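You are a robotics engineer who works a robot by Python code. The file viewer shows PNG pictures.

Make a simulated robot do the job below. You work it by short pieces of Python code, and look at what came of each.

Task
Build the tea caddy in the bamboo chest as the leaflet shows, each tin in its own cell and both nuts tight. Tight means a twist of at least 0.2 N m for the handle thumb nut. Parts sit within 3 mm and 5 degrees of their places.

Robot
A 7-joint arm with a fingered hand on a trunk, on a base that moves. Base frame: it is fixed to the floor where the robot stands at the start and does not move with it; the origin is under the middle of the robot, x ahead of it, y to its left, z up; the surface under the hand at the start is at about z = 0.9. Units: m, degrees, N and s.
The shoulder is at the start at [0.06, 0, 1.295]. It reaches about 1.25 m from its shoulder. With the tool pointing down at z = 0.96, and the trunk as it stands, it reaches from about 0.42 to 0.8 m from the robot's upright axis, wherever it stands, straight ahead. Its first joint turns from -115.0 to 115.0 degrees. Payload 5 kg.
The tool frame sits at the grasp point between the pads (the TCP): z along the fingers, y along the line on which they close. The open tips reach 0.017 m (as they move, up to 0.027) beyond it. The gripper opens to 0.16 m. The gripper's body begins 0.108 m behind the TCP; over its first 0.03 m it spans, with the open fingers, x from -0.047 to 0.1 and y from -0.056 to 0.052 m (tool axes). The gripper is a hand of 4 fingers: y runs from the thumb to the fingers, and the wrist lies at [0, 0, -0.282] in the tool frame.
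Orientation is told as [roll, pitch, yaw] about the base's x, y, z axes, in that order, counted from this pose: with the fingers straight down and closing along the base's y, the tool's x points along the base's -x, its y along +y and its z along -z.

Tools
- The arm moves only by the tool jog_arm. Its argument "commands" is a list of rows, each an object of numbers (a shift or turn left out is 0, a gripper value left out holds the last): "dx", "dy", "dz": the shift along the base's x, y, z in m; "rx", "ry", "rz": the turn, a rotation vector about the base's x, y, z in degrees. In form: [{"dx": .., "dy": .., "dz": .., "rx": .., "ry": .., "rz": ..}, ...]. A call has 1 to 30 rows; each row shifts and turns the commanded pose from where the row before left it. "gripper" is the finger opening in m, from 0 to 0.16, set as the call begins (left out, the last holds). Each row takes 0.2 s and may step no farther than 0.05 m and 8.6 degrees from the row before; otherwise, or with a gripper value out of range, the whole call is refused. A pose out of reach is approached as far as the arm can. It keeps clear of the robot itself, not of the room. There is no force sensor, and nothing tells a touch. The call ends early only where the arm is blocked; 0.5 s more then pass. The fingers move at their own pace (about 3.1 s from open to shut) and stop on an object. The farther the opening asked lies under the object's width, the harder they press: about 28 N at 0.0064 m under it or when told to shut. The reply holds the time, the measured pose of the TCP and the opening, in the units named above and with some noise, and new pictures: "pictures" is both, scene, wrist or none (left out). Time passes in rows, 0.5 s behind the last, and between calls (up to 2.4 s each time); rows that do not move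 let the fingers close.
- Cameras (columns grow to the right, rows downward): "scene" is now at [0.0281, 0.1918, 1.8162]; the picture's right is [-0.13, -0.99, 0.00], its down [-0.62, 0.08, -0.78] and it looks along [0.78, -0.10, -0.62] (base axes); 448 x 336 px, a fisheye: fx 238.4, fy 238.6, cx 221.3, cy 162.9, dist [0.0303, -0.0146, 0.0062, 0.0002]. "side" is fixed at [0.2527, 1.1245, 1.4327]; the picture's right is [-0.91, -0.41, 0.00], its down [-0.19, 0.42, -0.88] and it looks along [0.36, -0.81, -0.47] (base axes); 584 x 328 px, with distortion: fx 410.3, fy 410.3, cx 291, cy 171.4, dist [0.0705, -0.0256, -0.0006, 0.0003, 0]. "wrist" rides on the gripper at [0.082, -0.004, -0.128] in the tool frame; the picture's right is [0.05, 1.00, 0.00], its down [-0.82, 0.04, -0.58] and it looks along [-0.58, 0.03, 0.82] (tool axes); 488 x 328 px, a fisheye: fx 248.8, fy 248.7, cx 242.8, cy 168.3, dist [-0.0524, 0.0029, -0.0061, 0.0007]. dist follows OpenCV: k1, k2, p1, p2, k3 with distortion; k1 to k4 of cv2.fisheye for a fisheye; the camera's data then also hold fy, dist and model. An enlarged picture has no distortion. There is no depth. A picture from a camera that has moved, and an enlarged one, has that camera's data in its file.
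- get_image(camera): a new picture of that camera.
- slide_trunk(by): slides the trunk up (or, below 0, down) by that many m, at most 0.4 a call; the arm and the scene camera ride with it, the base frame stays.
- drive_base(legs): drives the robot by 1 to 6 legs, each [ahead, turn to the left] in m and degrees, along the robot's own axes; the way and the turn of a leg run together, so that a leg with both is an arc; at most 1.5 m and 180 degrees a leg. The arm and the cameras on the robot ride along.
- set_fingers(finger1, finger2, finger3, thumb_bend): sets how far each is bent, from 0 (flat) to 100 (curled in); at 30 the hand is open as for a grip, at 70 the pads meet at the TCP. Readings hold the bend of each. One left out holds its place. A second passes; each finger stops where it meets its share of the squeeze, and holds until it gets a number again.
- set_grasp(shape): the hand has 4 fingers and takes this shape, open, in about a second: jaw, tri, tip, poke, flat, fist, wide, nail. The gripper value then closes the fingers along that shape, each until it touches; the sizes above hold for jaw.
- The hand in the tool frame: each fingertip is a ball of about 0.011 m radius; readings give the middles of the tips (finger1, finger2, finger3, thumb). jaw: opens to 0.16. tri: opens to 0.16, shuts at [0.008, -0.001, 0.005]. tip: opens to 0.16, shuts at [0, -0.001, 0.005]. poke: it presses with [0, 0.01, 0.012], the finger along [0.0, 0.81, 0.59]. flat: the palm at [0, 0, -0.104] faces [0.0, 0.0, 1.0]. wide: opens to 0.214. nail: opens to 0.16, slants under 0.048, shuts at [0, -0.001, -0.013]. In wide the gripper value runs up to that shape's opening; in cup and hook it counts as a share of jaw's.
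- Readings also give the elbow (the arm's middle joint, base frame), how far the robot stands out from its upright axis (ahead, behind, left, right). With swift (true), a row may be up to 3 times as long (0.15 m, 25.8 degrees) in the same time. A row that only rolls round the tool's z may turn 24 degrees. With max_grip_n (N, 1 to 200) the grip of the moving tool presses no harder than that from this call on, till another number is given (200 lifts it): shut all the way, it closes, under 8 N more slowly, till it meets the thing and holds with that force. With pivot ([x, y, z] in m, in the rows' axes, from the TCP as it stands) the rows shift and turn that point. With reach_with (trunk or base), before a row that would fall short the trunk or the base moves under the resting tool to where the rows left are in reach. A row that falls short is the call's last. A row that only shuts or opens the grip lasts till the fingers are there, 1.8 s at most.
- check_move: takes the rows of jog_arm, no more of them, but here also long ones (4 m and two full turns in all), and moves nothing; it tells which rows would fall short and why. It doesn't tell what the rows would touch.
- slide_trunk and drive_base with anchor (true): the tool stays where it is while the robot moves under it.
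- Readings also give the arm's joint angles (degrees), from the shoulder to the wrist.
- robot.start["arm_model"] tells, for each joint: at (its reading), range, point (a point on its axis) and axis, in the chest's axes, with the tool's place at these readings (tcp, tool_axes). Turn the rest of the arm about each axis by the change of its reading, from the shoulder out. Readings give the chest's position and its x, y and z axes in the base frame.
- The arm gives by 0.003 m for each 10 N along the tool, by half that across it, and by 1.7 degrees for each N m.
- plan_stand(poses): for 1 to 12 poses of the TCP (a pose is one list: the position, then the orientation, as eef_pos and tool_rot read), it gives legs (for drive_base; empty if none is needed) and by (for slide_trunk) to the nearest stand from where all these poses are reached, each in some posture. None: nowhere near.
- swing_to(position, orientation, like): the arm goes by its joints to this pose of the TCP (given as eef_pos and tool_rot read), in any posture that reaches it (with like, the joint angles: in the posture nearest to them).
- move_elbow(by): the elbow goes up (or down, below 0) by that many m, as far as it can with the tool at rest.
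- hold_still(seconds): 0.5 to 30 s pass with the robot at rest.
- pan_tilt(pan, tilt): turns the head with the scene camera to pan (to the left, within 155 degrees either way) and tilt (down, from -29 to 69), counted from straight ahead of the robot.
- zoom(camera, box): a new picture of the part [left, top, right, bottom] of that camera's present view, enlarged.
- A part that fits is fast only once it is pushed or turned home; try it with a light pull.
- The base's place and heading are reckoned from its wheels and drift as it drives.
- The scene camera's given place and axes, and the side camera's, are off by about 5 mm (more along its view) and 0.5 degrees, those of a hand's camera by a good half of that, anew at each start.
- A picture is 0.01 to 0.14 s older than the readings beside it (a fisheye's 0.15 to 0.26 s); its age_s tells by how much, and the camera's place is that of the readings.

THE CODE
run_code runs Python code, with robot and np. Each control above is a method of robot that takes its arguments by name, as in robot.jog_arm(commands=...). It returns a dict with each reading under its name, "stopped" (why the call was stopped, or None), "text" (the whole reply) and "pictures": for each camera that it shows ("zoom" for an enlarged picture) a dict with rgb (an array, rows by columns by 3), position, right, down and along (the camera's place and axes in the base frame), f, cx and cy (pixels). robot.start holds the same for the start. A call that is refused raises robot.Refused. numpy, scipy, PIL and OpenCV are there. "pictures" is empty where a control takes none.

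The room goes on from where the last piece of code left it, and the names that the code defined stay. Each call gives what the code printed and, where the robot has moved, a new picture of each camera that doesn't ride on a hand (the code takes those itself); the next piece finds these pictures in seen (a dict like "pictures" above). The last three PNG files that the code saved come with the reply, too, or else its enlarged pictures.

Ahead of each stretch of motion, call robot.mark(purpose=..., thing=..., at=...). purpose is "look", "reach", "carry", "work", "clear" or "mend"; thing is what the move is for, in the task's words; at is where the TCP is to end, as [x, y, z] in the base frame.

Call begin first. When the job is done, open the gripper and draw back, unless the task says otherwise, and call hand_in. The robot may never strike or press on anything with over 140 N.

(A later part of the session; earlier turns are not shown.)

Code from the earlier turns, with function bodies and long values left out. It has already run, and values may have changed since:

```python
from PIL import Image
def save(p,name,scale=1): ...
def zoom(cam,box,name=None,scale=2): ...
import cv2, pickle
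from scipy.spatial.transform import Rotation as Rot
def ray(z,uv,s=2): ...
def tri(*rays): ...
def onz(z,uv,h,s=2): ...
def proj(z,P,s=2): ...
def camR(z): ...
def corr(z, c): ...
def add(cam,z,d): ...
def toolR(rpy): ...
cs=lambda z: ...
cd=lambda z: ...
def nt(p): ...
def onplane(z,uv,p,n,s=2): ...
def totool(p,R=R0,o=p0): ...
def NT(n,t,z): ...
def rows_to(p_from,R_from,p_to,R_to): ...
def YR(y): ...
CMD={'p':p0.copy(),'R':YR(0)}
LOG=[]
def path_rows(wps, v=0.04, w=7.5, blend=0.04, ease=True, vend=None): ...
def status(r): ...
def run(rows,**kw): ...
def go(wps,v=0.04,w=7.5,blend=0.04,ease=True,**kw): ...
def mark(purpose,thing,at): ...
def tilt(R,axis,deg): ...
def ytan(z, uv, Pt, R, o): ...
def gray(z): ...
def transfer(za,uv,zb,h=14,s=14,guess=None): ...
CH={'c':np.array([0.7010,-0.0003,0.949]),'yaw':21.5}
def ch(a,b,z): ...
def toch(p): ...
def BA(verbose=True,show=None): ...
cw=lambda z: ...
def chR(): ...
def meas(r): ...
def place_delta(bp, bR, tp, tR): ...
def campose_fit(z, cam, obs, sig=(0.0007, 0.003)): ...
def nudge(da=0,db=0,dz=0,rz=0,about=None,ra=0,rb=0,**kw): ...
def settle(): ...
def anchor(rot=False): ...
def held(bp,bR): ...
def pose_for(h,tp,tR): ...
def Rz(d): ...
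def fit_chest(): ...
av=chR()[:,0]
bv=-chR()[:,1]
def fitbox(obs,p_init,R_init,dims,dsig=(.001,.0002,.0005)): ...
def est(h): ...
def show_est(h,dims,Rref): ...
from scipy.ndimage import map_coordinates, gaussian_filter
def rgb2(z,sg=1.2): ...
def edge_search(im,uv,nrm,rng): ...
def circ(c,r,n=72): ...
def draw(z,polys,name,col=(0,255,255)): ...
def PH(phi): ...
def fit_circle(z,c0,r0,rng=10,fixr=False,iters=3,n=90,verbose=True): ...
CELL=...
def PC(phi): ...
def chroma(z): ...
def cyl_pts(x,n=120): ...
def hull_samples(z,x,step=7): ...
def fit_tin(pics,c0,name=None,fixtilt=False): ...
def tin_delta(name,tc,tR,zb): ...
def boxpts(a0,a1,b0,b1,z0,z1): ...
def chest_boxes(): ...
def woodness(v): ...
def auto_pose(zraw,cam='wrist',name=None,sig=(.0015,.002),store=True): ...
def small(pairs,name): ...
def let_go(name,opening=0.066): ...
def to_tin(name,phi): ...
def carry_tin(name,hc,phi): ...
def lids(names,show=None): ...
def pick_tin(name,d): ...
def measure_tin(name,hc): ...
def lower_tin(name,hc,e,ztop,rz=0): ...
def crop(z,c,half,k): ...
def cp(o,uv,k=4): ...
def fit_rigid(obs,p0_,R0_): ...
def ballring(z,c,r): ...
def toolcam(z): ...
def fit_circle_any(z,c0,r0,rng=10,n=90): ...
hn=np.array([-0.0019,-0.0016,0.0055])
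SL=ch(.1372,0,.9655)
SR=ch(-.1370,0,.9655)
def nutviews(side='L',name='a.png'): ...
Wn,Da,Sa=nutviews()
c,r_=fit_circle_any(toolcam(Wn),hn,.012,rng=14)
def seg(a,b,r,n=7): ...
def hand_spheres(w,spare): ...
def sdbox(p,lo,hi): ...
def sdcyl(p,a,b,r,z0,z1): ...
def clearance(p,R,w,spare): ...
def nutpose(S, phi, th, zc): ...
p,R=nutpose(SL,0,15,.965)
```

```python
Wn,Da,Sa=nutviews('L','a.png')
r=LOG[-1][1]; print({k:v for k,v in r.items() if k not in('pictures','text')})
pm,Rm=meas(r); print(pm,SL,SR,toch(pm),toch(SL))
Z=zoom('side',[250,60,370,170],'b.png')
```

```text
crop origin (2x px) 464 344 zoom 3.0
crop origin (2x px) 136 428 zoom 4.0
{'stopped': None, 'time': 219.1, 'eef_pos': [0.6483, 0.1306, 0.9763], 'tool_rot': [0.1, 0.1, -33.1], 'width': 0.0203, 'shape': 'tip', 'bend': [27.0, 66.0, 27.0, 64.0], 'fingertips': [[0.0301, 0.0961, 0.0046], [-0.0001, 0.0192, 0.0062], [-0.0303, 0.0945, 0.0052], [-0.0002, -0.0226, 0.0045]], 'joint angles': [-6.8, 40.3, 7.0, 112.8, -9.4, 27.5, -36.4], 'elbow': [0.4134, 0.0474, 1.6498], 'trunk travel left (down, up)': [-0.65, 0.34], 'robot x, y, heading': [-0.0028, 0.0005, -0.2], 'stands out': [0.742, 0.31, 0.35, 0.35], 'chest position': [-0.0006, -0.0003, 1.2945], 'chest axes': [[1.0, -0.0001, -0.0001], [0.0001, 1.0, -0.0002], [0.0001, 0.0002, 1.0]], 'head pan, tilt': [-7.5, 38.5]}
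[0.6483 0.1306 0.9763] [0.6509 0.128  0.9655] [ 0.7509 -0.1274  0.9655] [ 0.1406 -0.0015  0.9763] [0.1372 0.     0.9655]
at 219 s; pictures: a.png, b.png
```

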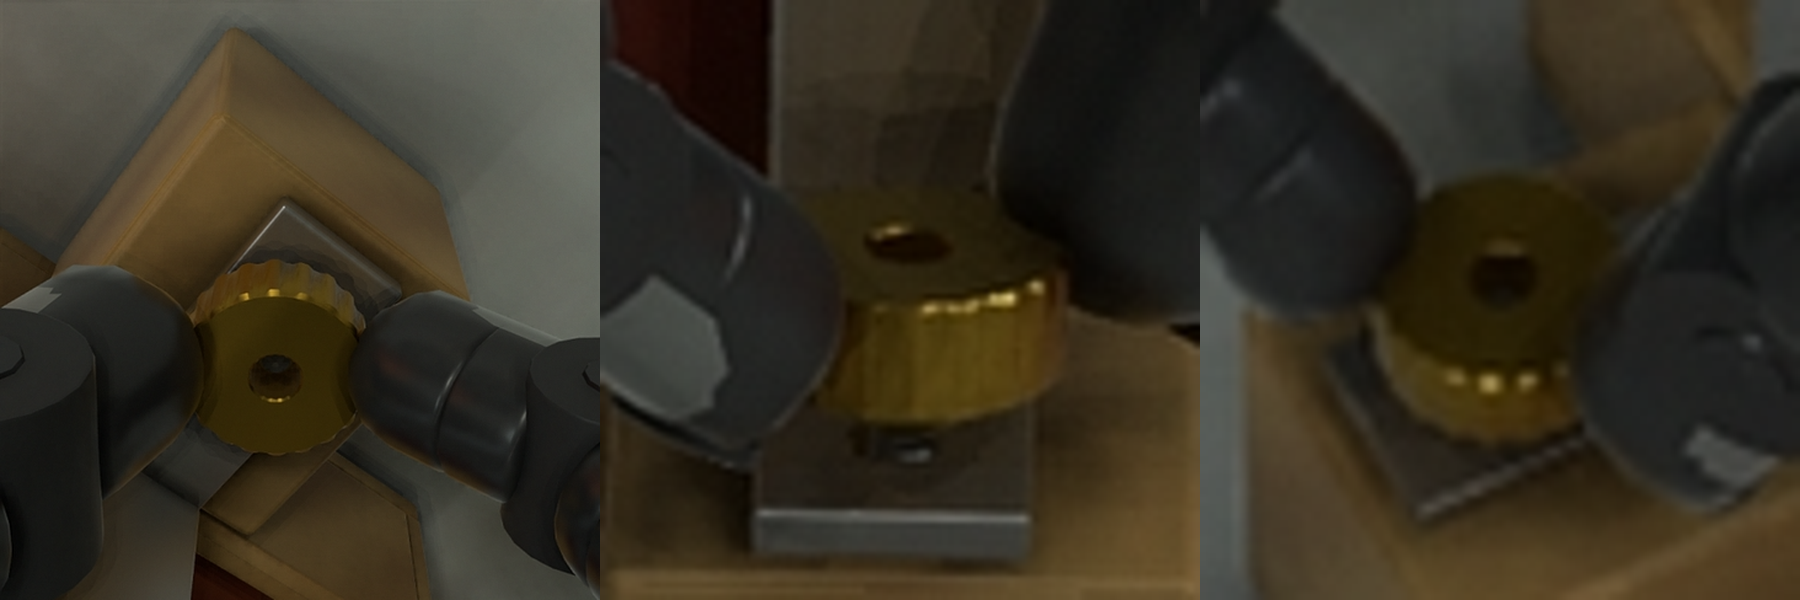

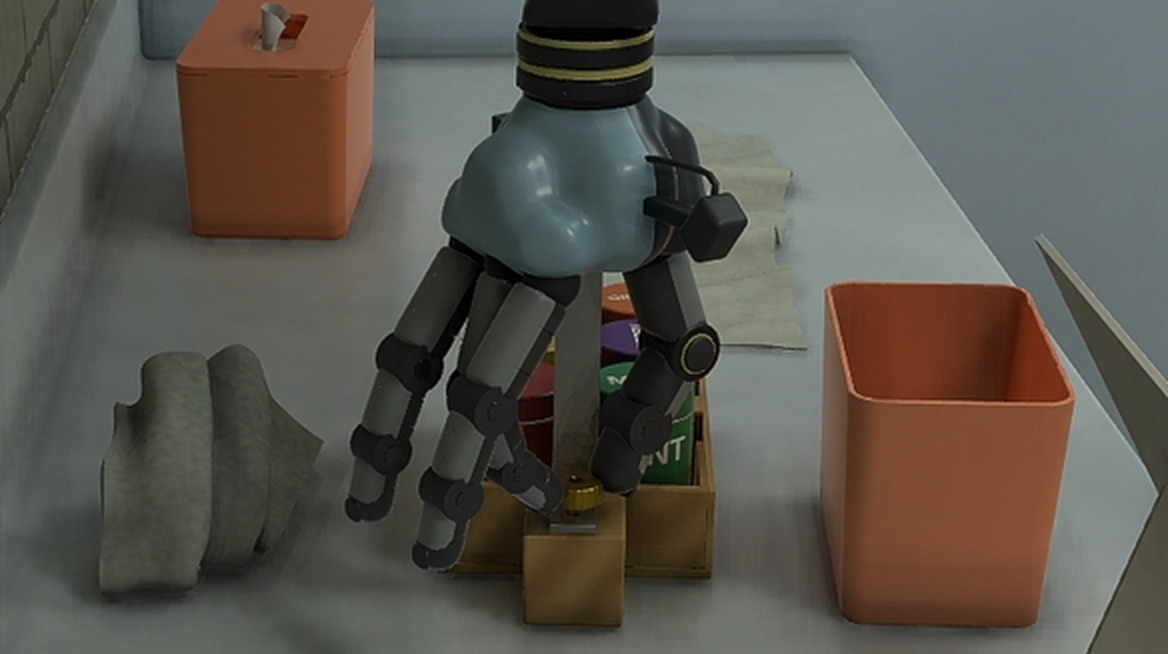

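```python
mark('work','left thumb nut',[0.649,0.128,0.972])
r=run([{},{}],gripper=0.036)
r=settle()
Wn,Da,Sa=nutviews('L','a.png')
```

```text
t 221.0 stopped None ntz [ 0.6402 -0.1664  0.9767] err mm [-2.5833 -2.8815 -0.6   ] rot err [ 0.2223 -0.0245 -0.4796] w 0.0359 bend [2.0, 61.0, 1.0, 61.0]
  joints [-6.8, 40.2, 7.0, 112.8, -9.4, 27.5, -36.4] elbow ntz [ 0.3923 -0.1386  1.6498]
t 221.5 stopped None ntz [ 0.6402 -0.1664  0.9767] err mm [-2.5833 -2.8815 -0.6   ] rot err [ 0.2223 -0.0245 -0.4796] w 0.0359 bend [1.0, 61.0, 1.0, 61.0]
  joints [-6.8, 40.2, 7.0, 112.8, -9.4, 27.5, -36.4] elbow ntz [ 0.3923 -0.1386  1.6498]
crop origin (2x px) 464 344 zoom 3.0
crop origin (2x px) 136 428 zoom 4.0
at 222 s; pictures: scene, side, a.png
```

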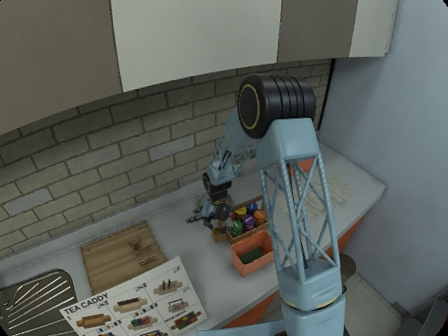

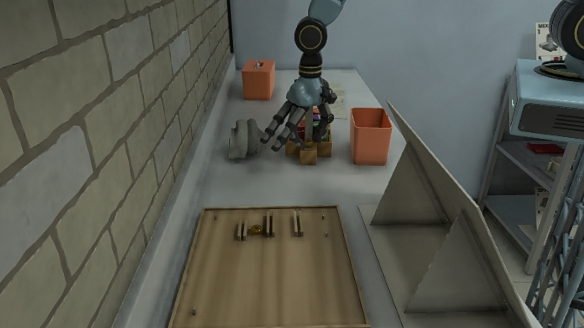

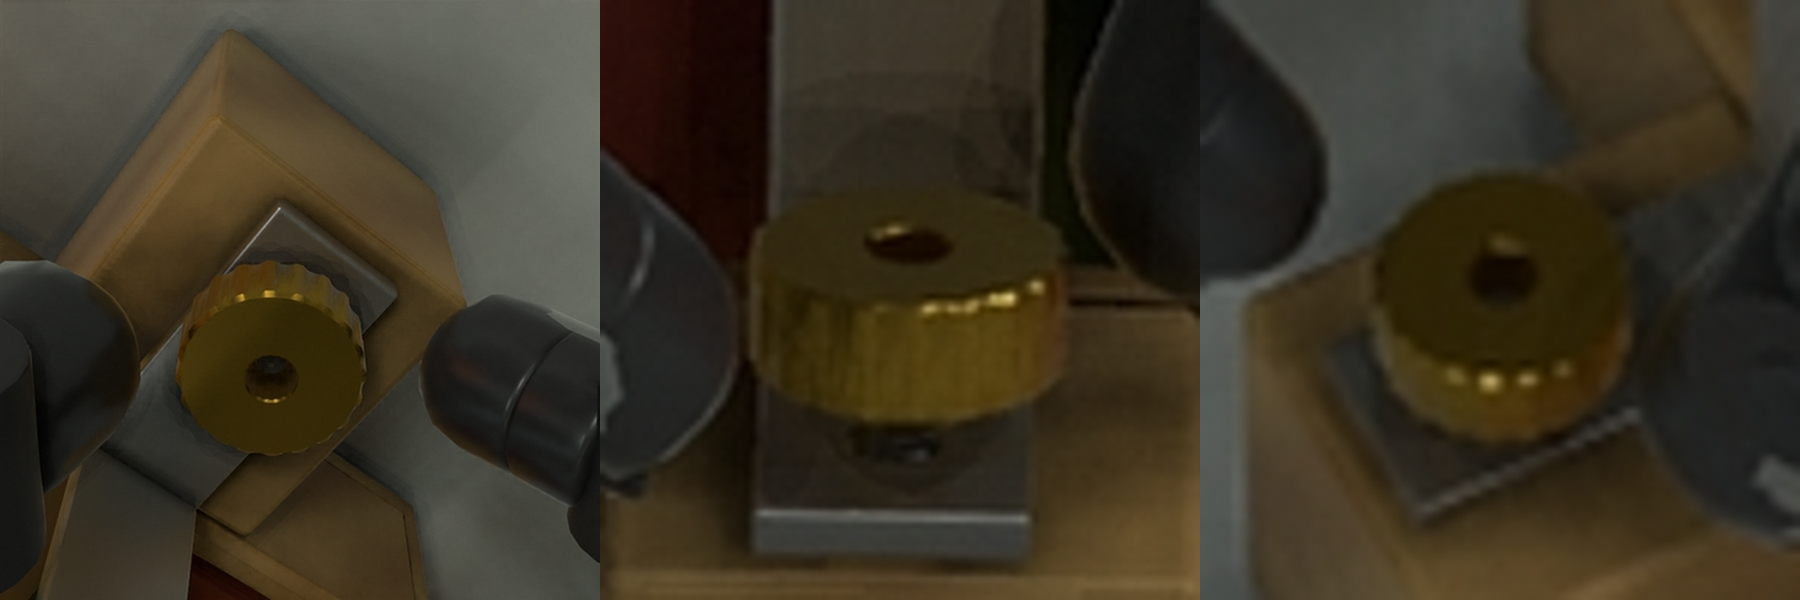

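```python
r=LOG[-1][1]; pm,Rm=meas(r)
Wt=toolcam(Wn)
D0=Da; S0=Sa
c,rr=fit_circle(cw(Wn),np.r_[SL[:2],.9715],.0117,14); print(c,toch(c))
for th in (20,25,30,35,40):
    print('th',th)
    for zc in (.9665,):
        out=[]
        for phi in range(-50,66,5):
            p,R=nutpose(SL,phi,th,zc)
            a=clearance(p,R,.034,0); b=clearance(p,R,.022,1); m=min(a,b)
            out.append('%d:%.0f%s'%(phi,m[0]*1000,m[1][:2]))
        print(' '.join(out))
```

```text
circle nt [ 0.6399 -0.1704  0.9715] r 0.012 inl 86 / 90
[0.6499 0.1274 0.9715] [ 0.137  -0.0012  0.9715]
th 20
-50:-20ti -45:-18ti -40:-13ti -35:-6ti -30:1ti -25:5di -20:9di -15:9ra -10:12ra -5:19ra 0:23ra 5:22up 10:20up 15:18up 20:16up 25:14up 30:12up 35:9up 40:7up 45:4up 50:2up 55:-1up 60:-3up 65:-6up
th 25
-50:-20ti -45:-17ti -40:-12ti -35:-5ti -30:1ti -25:8di -20:9ra -15:9ra -10:12ra -5:19ra 0:24up 5:22up 10:20up 15:18up 20:16up 25:14up 30:12up 35:9up 40:7up 45:4up 50:2up 55:-1up 60:-3up 65:-5up
th 30
-50:-19ti -45:-16ti -40:-11ti -35:-5ti -30:2ti -25:9ti -20:9ra -15:9ra -10:12ra -5:19ra 0:24up 5:22up 10:20up 15:18up 20:16up 25:14up 30:12up 35:10up 40:7up 45:4up 50:2up 55:-0up 60:-3up 65:-5up
th 35
-50:-19ti -45:-16ti -40:-10ti -35:-4ti -30:3ti -25:10ti -20:9ra -15:9ra -10:12ra -5:19ra 0:24up 5:22up 10:20up 15:18up 20:16up 25:14up 30:12up 35:10up 40:7up 45:5up 50:2up 55:-0up 60:-3up 65:-5up
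th 40
-50:-19ti -45:-15ti -40:-9ti -35:-3ti -30:4ti -25:11ra -20:9ra -15:9ra -10:11ra -5:19ra 0:24up 5:22up 10:20up 15:18up 20:16up 25:14up 30:12up 35:10up 40:7up 45:5up 50:2up 55:-0up 60:-3up 65:-4up
at 222 s; pictures: none, as the robot has not moved
```

```python
def nut_in_tool(Wn,R,ztop_rel,c0=None,rng=14):
    # returns the nut's top centre relative to the TCP, in base axes; ztop_rel = nut top z - TCP z
    Wt=toolcam(Wn); o=dict(Wt)
    for k in('position','right','down','along'): o[k]=R@np.array(Wt[k])
    c0=np.r_[0,0,ztop_rel] if c0 is None else np.r_[c0[:2],ztop_rel]
    c,rr=fit_circle(o,c0,.012,rng,verbose=False); return c,rr,o
c,rr,o=nut_in_tool(Wn,Rm,.9715-pm[2],SL-pm); print(c,rr,pm+c,Rm.T@c)
SLr=pm+c; BI=CMD['p']-pm; print('bias',BI)
p1,R1=nutpose(SLr,45,22,.9668)
pmid,Rmid=nutpose(SLr,40,13,.9712)
def checkpath(wps,w,spare,bias,**kw):
    p=CMD['p'].copy(); R=CMD['R'].copy(); out=[]
    for q in path_rows(wps,**kw):
        p=p+np.array([q.get('dx',0),q.get('dy',0),q.get('dz',0)]); R=Rot.from_rotvec([q.get('rx',0),q.get('ry',0),q.get('rz',0)],degrees=True).as_matrix()@R
        m=clearance(p-bias,R,w,spare); out.append('%.0f%s'%(m[0]*1000,m[1][:2]))
    print(' '.join(out))
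wps=[(pmid+BI,Rmid),(p1+BI,R1)]
checkpath(wps,.036,0,BI,v=.01,w=5)
print(robot.check_move(commands=path_rows(wps,v=.01,w=5))['text'])
```

```text
[ 0.0005 -0.003  -0.0052] 0.011866973034669544 [0.6488 0.1281 0.9715] [-0.0021 -0.0022  0.0052]
bias [0.0026 0.0029 0.0006]
Traceback (most recent call last):
  File "code100", line 18, in <module>
    checkpath(wps,.036,0,BI,v=.01,w=5)
    ~~~~~~~~~^^^^^^^^^^^^^^^^^^^^^^^^^
TypeError: checkpath() got multiple values for argument 'w'
at 222 s; pictures: none, as the robot has not moved
```

```python
def checkpath(wps,op,spare,bias,**kw):
    p=CMD['p'].copy(); R=CMD['R'].copy(); out=[]
    for q in path_rows(wps,**kw):
        p=p+np.array([q.get('dx',0),q.get('dy',0),q.get('dz',0)]); R=Rot.from_rotvec([q.get('rx',0),q.get('ry',0),q.get('rz',0)],degrees=True).as_matrix()@R
        m=clearance(p-bias,R,op,spare); out.append('%.0f%s'%(m[0]*1000,m[1][:2]))
    print(' '.join(out))
checkpath(wps,.036,0,BI,v=.01,w=5)
print(robot.check_move(commands=path_rows(wps,v=.01,w=5))['text'])
print(clearance(pm,Rm,.036,0))
```

```text
5up 7up 9up 8up 7up 6up 6up
every row is in reach
fingertips at the last pose, as now bent (base frame): [[0.668, 0.257, 0.973], [0.661, 0.154, 0.966], [0.719, 0.235, 0.997], [0.637, 0.101, 0.968]]
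(np.float64(0.004092524174095433), 'upright')
at 222 s; pictures: scene, side
```

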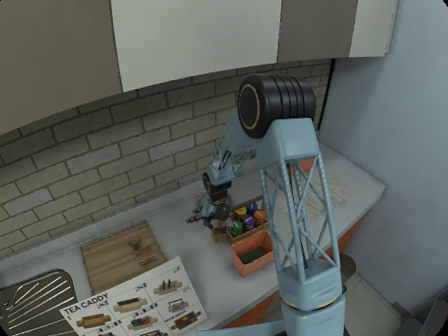

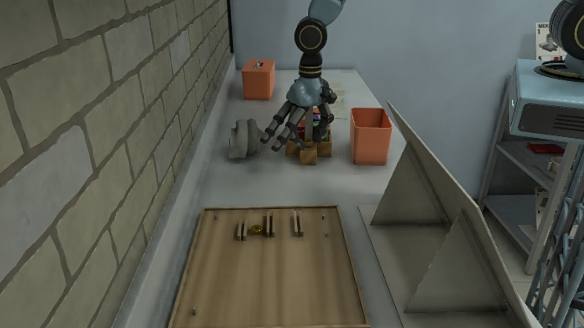

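```python
mark('reach','left thumb nut',list(np.round(p1,4)))
r=go(wps,v=.01,w=5); r=settle()
Wn,Da,Sa=nutviews('L','a.png')
pm,Rm=meas(r)
c,rr,o=nut_in_tool(Wn,Rm,.9715-pm[2],SLr-pm); print(c,rr,pm+c)
def pinchc(r):
    pm,Rm=meas(r); F=np.array(r['fingertips']); return pm+Rm@F[1],pm+Rm@F[3]
f,t_=pinchc(r); print('finger',f,'thumb',t_,'mid-nut',((f+t_)/2-(pm+c))*1000)
Z=zoom('side',[250,60,370,170],'b.png')
```

```text
t 224.1 stopped None ntz [ 0.6391 -0.166   0.9698] err mm [-2.8996 -1.6453 -2.2359] rot err [ 0.2547 -0.1118 -0.067 ] w 0.0359 bend [1.0, 61.0, 1.0, 61.0]
  joints [-39.4, 40.9, -23.5, 124.7, -21.9, 1.4, -21.1] elbow ntz [0.4039 0.0403 1.6476]
t 224.6 stopped None ntz [ 0.6392 -0.1661  0.9698] err mm [-2.7996 -1.7453 -2.2359] rot err [ 0.2547 -0.1118 -0.067 ] w 0.0359 bend [1.0, 61.0, 1.0, 61.0]
  joints [-39.4, 40.9, -23.5, 124.7, -21.9, 1.4, -21.1] elbow ntz [0.4039 0.0403 1.6476]
crop origin (2x px) 464 344 zoom 3.0
crop origin (2x px) 136 428 zoom 4.0
[ 0.0009 -0.0024  0.0017] 0.011729548426278531 [0.6482 0.1285 0.9715]
finger [0.6603 0.1547 0.9643] thumb [0.6358 0.1023 0.966 ] mid-nut [-0.1983  0.0696 -6.346 ]
at 225 s; pictures: scene, side, a.png, b.png
```

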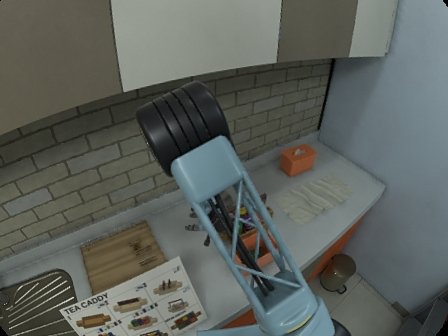

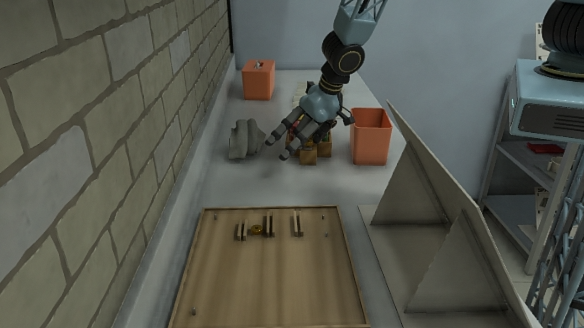

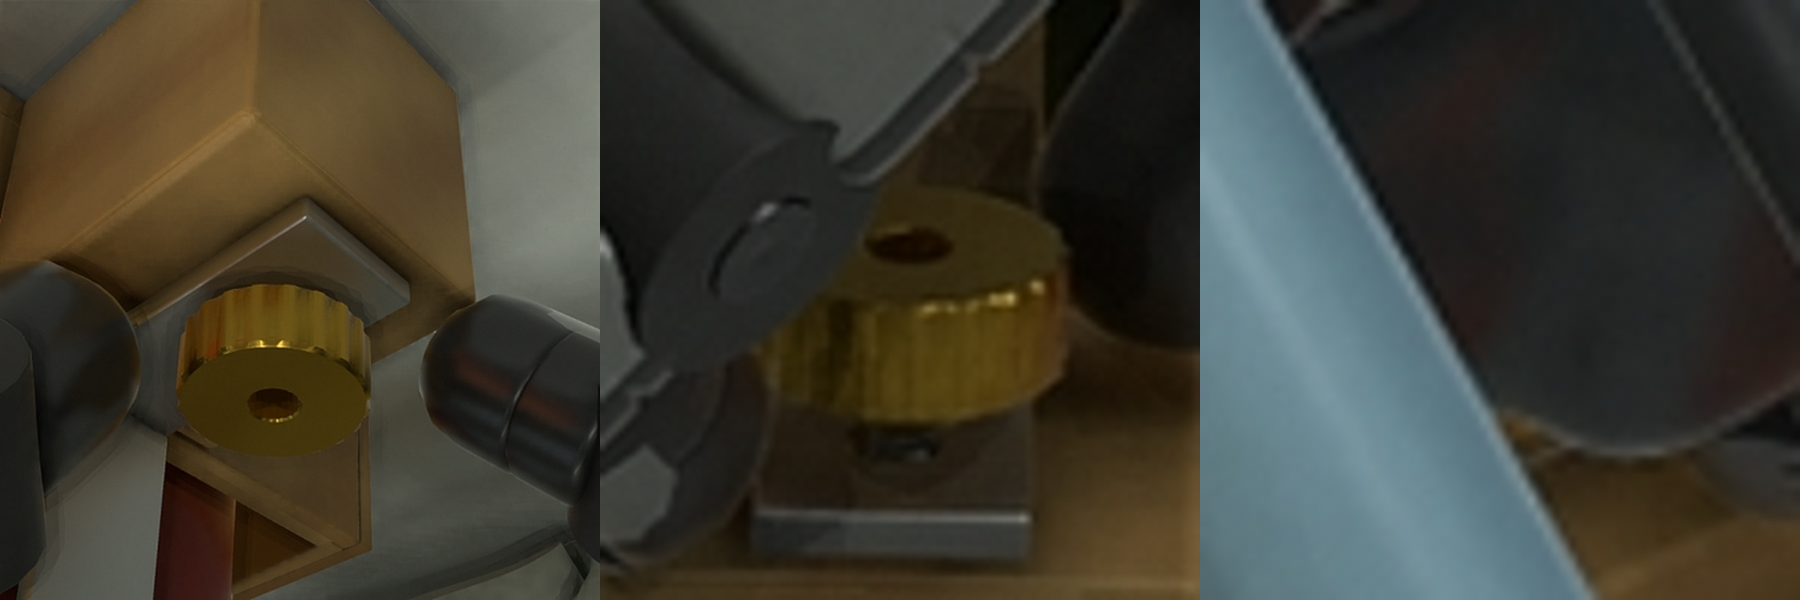

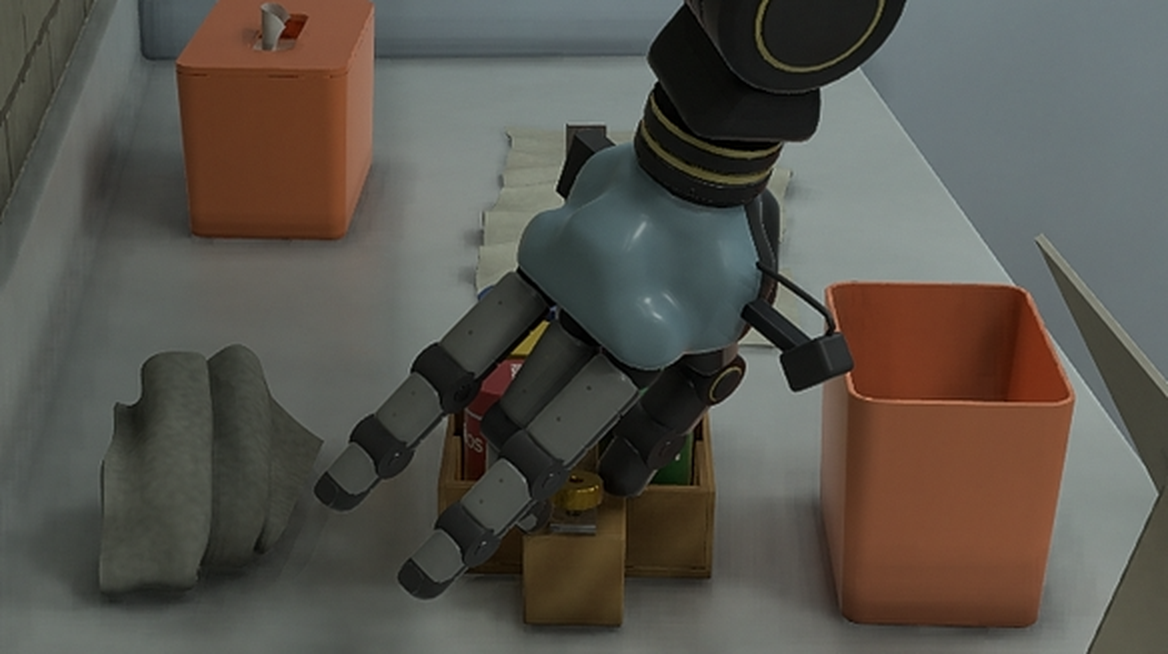

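```python
D1=Da
PIV=CMD['p']+c; PIV[2]=0
def arc_rows(ang,piv,dz=0,wmax=8.4,p=None):
    T=abs(ang)/wmax; n=int(np.ceil(T+0.9)); wt=np.ones(n); wt[0]=.55; wt[-1]=.55
    while T/wt.sum()>1: wt=np.insert(wt,1,1.)
    fr=wt/wt.sum(); p=(CMD['p'] if p is None else p).copy(); rows=[]
    for f_ in fr:
        D=Rot.from_euler('z',ang*f_,degrees=True).as_matrix(); v_=p-piv; v_[2]=0; d=D@v_-v_; d[2]=dz*f_
        rows.append(dict(dx=float(d[0]),dy=float(d[1]),dz=float(d[2]),rz=float(ang*f_))); p=p+d
    return rows
rows=arc_rows(-68,PIV,dz=.0005); print(len(rows)); print(robot.check_move(commands=rows)['text'])
mark('work','left thumb nut',list(np.round(pm,4)))
r=run([{}],gripper=0.017,max_grip_n=14)
print(r['fingertips'])
Wg=zoom('wrist',[185,75,305,195])
small([Wg],'b.png')
```

```text
9
every row is in reach
fingertips at the last pose, as now bent (base frame): [[0.776, 0.158, 0.974], [0.679, 0.126, 0.967], [0.775, 0.103, 0.998], [0.62, 0.129, 0.968]]
t 226.9 stopped None ntz [ 0.64   -0.1661  0.9724] err mm [-2.0996 -1.3453  0.3641] rot err [ 0.2547 -0.1118 -0.067 ] w 0.0227 bend [20.0, 66.0, 23.0, 64.0]
  joints [-39.2, 40.7, -23.4, 124.6, -21.9, 1.6, -21.1] elbow ntz [0.4031 0.036  1.6482]
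[[0.03, 0.1027, 0.0012], [-0.0005, 0.0186, 0.0049], [-0.0301, 0.0988, 0.0029], [0.0001, -0.0225, 0.0031]]
at 227 s; pictures: scene, side, b.png
```

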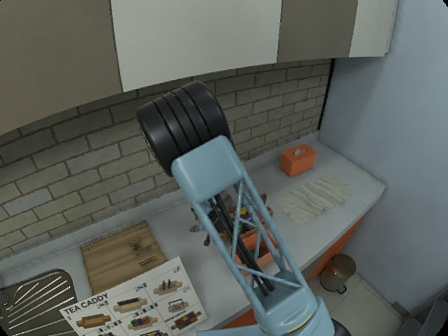

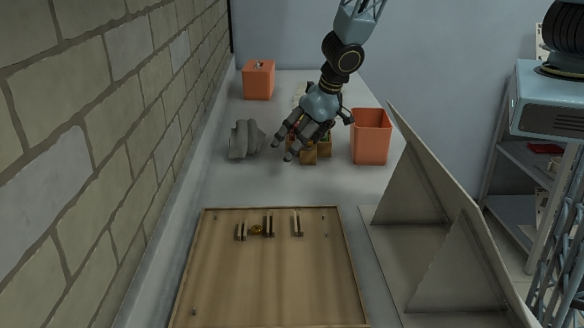

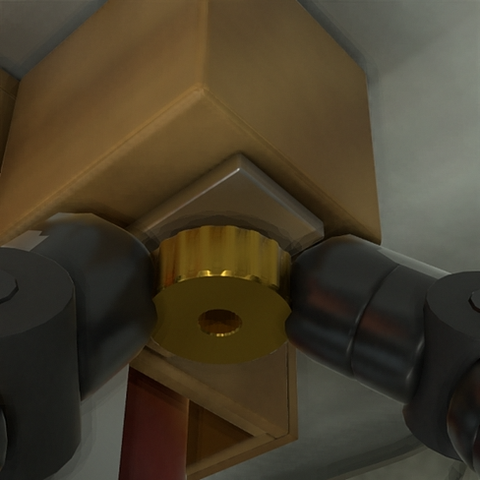

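```python
rows=arc_rows(-68,PIV,dz=0)
r=run(rows); r=settle(); print(r['fingertips'])
Wn,Da,Sa=nutviews('L','a.png')
pm,Rm=meas(r)
c,rr,o=nut_in_tool(Wn,Rm,.9713-pm[2],SLr-pm); print(c,rr,pm+c)
f,t_=pinchc(r); print('finger',f,'thumb',t_,'mid-nut',((f+t_)/2-(pm+c))*1000)
Z=zoom('side',[250,60,370,170],'b.png')
```

```text
t 229.1 stopped None ntz [ 0.6435 -0.1684  0.971 ] err mm [-0.7265 -1.2699 -1.0359] rot err [-0.0971  0.0957 -0.317 ] w 0.023 bend [22.0, 66.0, 27.0, 64.0]
  joints [-46.9, 50.6, -33.5, 106.8, 8.5, 37.6, 16.9] elbow ntz [0.4447 0.0989 1.5855]
t 229.6 stopped None ntz [ 0.6434 -0.1685  0.971 ] err mm [-0.8265 -1.3699 -1.0359] rot err [ 0.0028  0.0927 -0.3169] w 0.023 bend [22.0, 66.0, 27.0, 64.0]
  joints [-46.9, 50.6, -33.4, 106.8, 8.5, 37.6, 16.8] elbow ntz [0.4447 0.0989 1.5855]
[[0.03, 0.1014, 0.0026], [-0.0005, 0.0186, 0.0049], [-0.0302, 0.0953, 0.0049], [0.0001, -0.0225, 0.0031]]
crop origin (2x px) 464 344 zoom 3.0
crop origin (2x px) 136 428 zoom 4.0
[-0.002  -0.0038  0.0003] 0.01225738865418503 [0.6501 0.1268 0.9713]
finger [0.6706 0.1277 0.9666] thumb [0.6296 0.1303 0.9681] mid-nut [ 0.0366  2.2244 -3.9307]
at 230 s; pictures: scene, side, a.png, b.png
```

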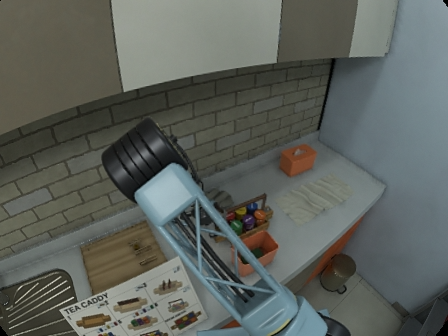

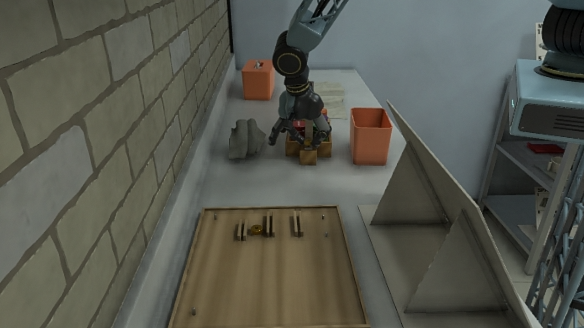

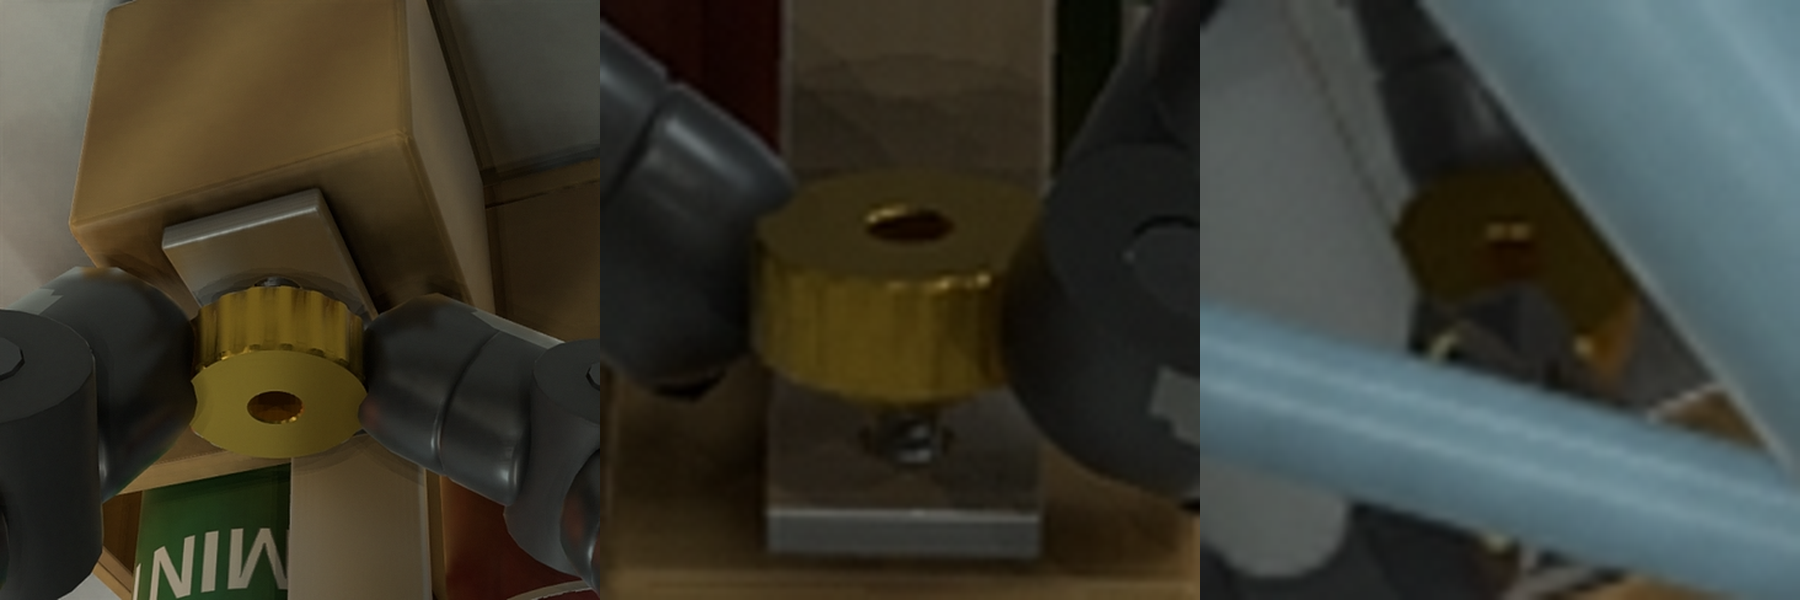

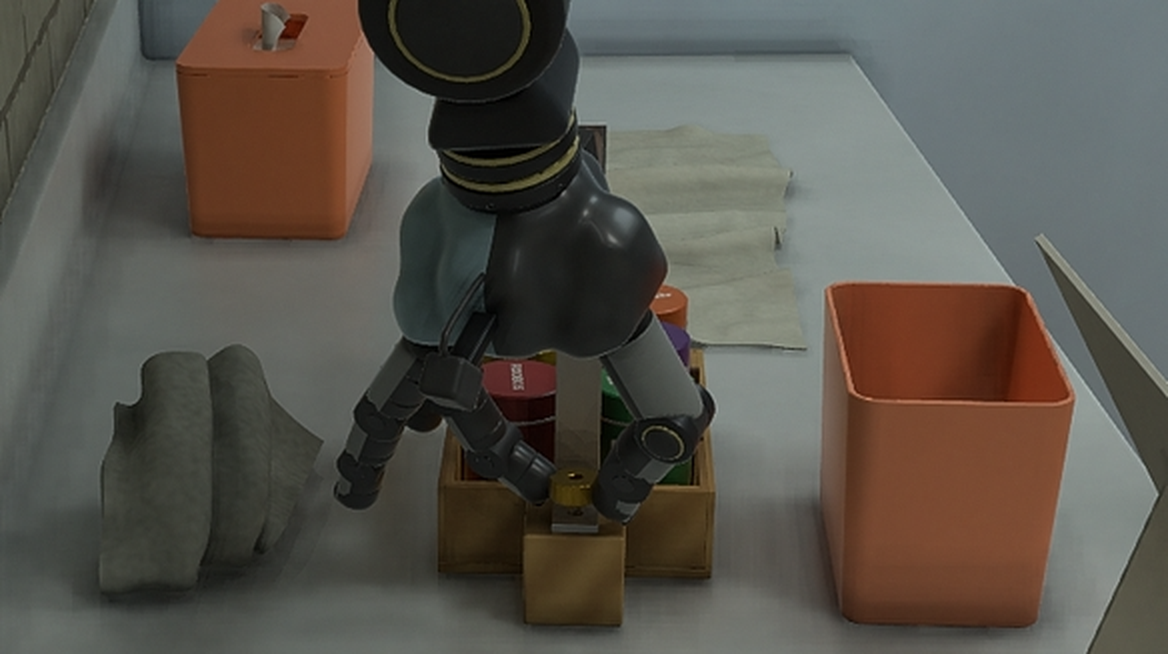

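```python
Dz=zoom('side',[295,125,322,152])
pm,Rm=meas(LOG[-1][1]); f,t_=pinchc(LOG[-1][1])
cam=cd(Dz); im=Image.fromarray(rgb2(Dz).astype(np.uint8)); print(im.size)
from PIL import ImageDraw
g=np.clip((np.asarray(im)/255.)**0.55*255,0,255).astype(np.uint8); im=Image.fromarray(g)
im0=im.copy()
d=ImageDraw.Draw(im)
for X,rad in((f,.011),(t_,.011)):
    uv=proj(cam,X)[0]; s=np.linalg.norm(proj(cam,X+rad*np.array(cam['right']))[0]-uv)
    d.ellipse([uv[0]-s,uv[1]-s,uv[0]+s,uv[1]+s],outline=(0,255,0))
for z_ in(.9537,.9653,.9722):
    uv=proj(cam,np.r_[SL[:2],z_])[0]; d.ellipse([uv[0]-2,uv[1]-2,uv[0]+2,uv[1]+2],fill=(255,0,0))
im.resize((im.width*3//2,im.height*3//2),Image.LANCZOS).save('a.png')
Wz=zoom('wrist',[195,100,285,180]); g=np.clip((rgb2(Wz)/255.)**0.6*255,0,255).astype(np.uint8); Image.fromarray(g).save('b.png')
```

```text
(1168, 654)
at 230 s; pictures: a.png, b.png
```

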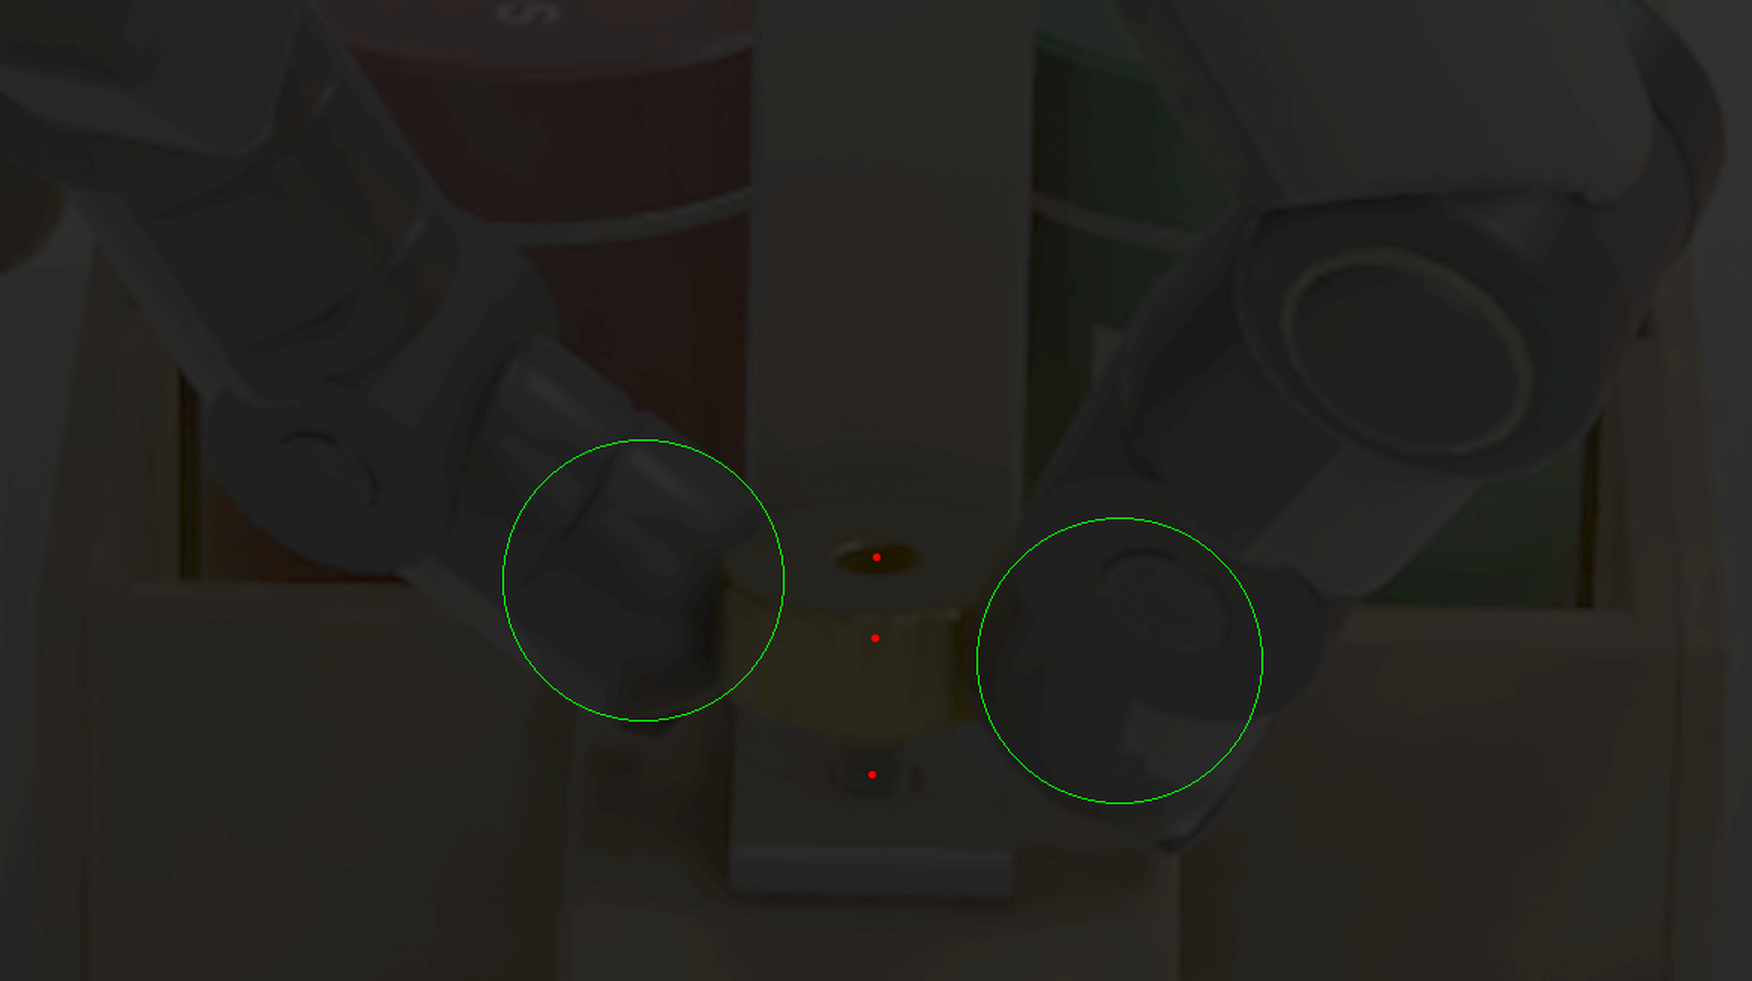

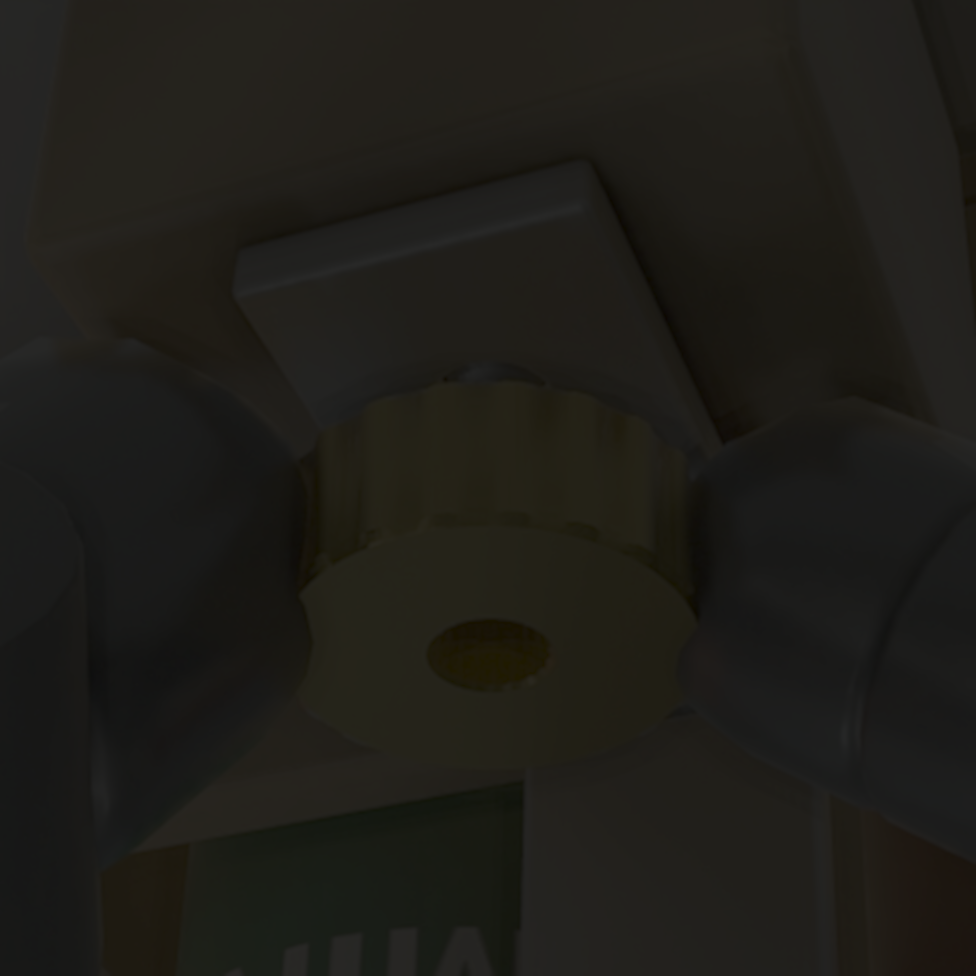

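```python
def nut_top_side(Dz,S=SL,z0=.97,show=None):
    # height of the nut's top from the dark bore in the side camera
    cam=cd(Dz); im=cv2.resize(np.asarray(Dz['rgb']).astype(np.float32),None,fx=2,fy=2,interpolation=cv2.INTER_CUBIC)
    g=cv2.GaussianBlur(im[...,1],(0,0),1.2); best=None
    for z_ in np.arange(.960,.982,.00005):
        for db in(-.001,-.0005,0,.0005,.001):
            c_=np.r_[(S+db*bv)[:2],z_]
            a=proj(cam,circ(c_,.0022,16)); b=proj(cam,circ(c_,.0048,24))
            s=lambda uv:map_coordinates(g,[uv[:,1],uv[:,0]],order=1)
            sc=np.median(s(b))-s(a).mean()
            if best is None or sc>best[0]: best=(sc,z_,db)
    return best
from scipy.ndimage import map_coordinates
print('before',nut_top_side(D0),nut_top_side(D1),nut_top_side(Da))
mark('work','left thumb nut',list(np.round(pm-[0,0,.003],4)))
r=run([{'dz':-.0015},{'dz':-.0015}]); r=settle(); print(r['fingertips'])
Wn,Da,Sa=nutviews('L','a.png'); print(nut_top_side(Da))
```

```text
before (np.float32(27.847052), np.float64(0.9705499999999988), -0.0005) (np.float32(28.548218), np.float64(0.9705999999999988), -0.0005) (np.float32(30.062866), np.float64(0.9722999999999986), -0.0005)
t 230.1 stopped None ntz [ 0.6415 -0.1682  0.9695] err mm [-2.6265 -1.9699  0.4641] rot err [ 0.0028  0.0927 -0.3169] w 0.023 bend [22.0, 66.0, 27.0, 64.0]
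  joints [-46.9, 50.7, -33.4, 106.9, 8.5, 37.5, 16.9] elbow ntz [0.4471 0.0969 1.5829]
t 230.6 stopped None ntz [ 0.6414 -0.1682  0.9694] err mm [-2.7265 -1.9699  0.3641] rot err [ 0.0028  0.0927 -0.3169] w 0.023 bend [22.0, 66.0, 27.0, 64.0]
  joints [-46.9, 50.7, -33.4, 106.9, 8.5, 37.4, 16.9] elbow ntz [0.4449 0.098  1.5855]
[[0.03, 0.1014, 0.0026], [-0.0005, 0.0186, 0.0049], [-0.0302, 0.0953, 0.0049], [0.0001, -0.0225, 0.0031]]
crop origin (2x px) 464 344 zoom 3.0
crop origin (2x px) 138 428 zoom 4.0
(np.float32(32.110355), np.float64(0.9704999999999988), -0.0005)
at 231 s; pictures: scene, side, a.png
```

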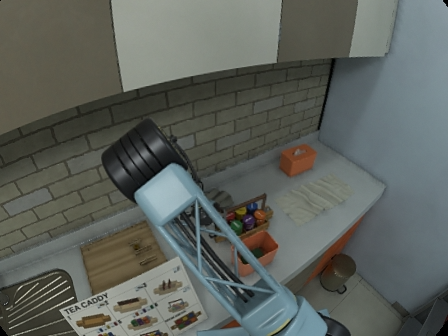

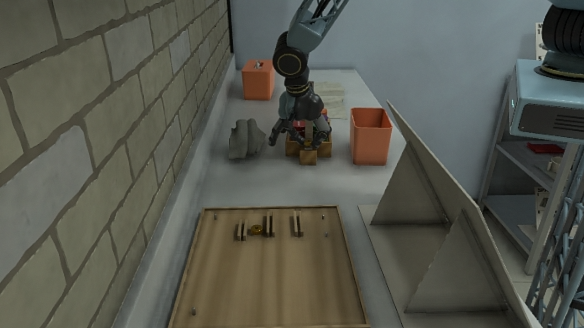

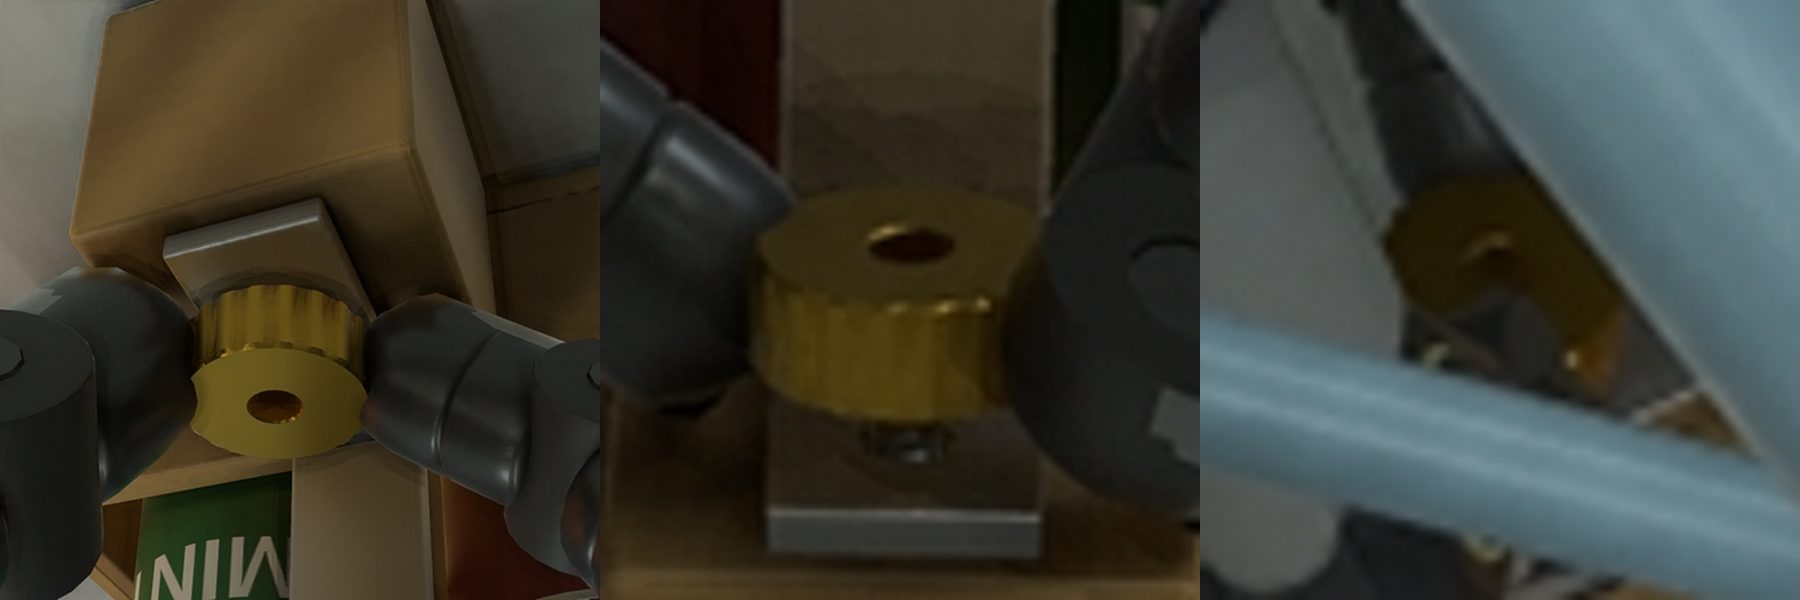

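```python
def phi_now(R=None):
    R=CMD['R'] if R is None else R; y=R[:,1]; return np.degrees(np.arctan2(y@av,y@bv))
print('phi',phi_now(),'PIV',PIV, 'cmd z',CMD['p'][2])
rows=[{'dz':.0008},{'dz':.0008},{'dz':.0004}]+arc_rows(41-phi_now(),PIV,dz=.0028)
r=run(rows,gripper=0.035); print(r['fingertips'])
Wn,Da,Sa=nutviews('L','a.png'); print(nut_top_side(Da))
pm,Rm=meas(r)
c,rr,o=nut_in_tool(Wn,Rm,.9705-pm[2],SLr-pm); print(c,rr,pm+c)
f,t_=pinchc(r); print('finger',f,'thumb',t_,'mid-nut',((f+t_)/2-(pm+c))*1000)
```

```text
phi -23.000000000000018 PIV [0.651  0.1302 0.    ] cmd z 0.969035919272834
t 235.0 stopped None ntz [ 0.6401 -0.1681  0.9736] err mm [-1.2715 -3.2031 -0.2359] rot err [ 0.082  -0.0433 -0.3419] w 0.0354 bend [1.0, 61.0, 4.0, 61.0]
  joints [-40.5, 41.1, -24.4, 123.7, -18.7, 3.8, -19.9] elbow ntz [0.4049 0.0459 1.6457]
[[0.0301, 0.1251, -0.0148], [-0.0005, 0.0285, 0.0057], [-0.0299, 0.1208, -0.0113], [0.0002, -0.0303, 0.004]]
crop origin (2x px) 464 344 zoom 3.0
crop origin (2x px) 136 428 zoom 4.0
(np.float32(28.636765), np.float64(0.9705499999999988), -0.0005)
[ 0.001  -0.0025 -0.0031] 0.012319877858092085 [0.65   0.127  0.9705]
finger [0.6647 0.1535 0.9685] thumb [0.636  0.1021 0.9698] mid-nut [ 0.3471  0.8073 -1.3421]
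at 235 s; pictures: scene, side, a.png
```

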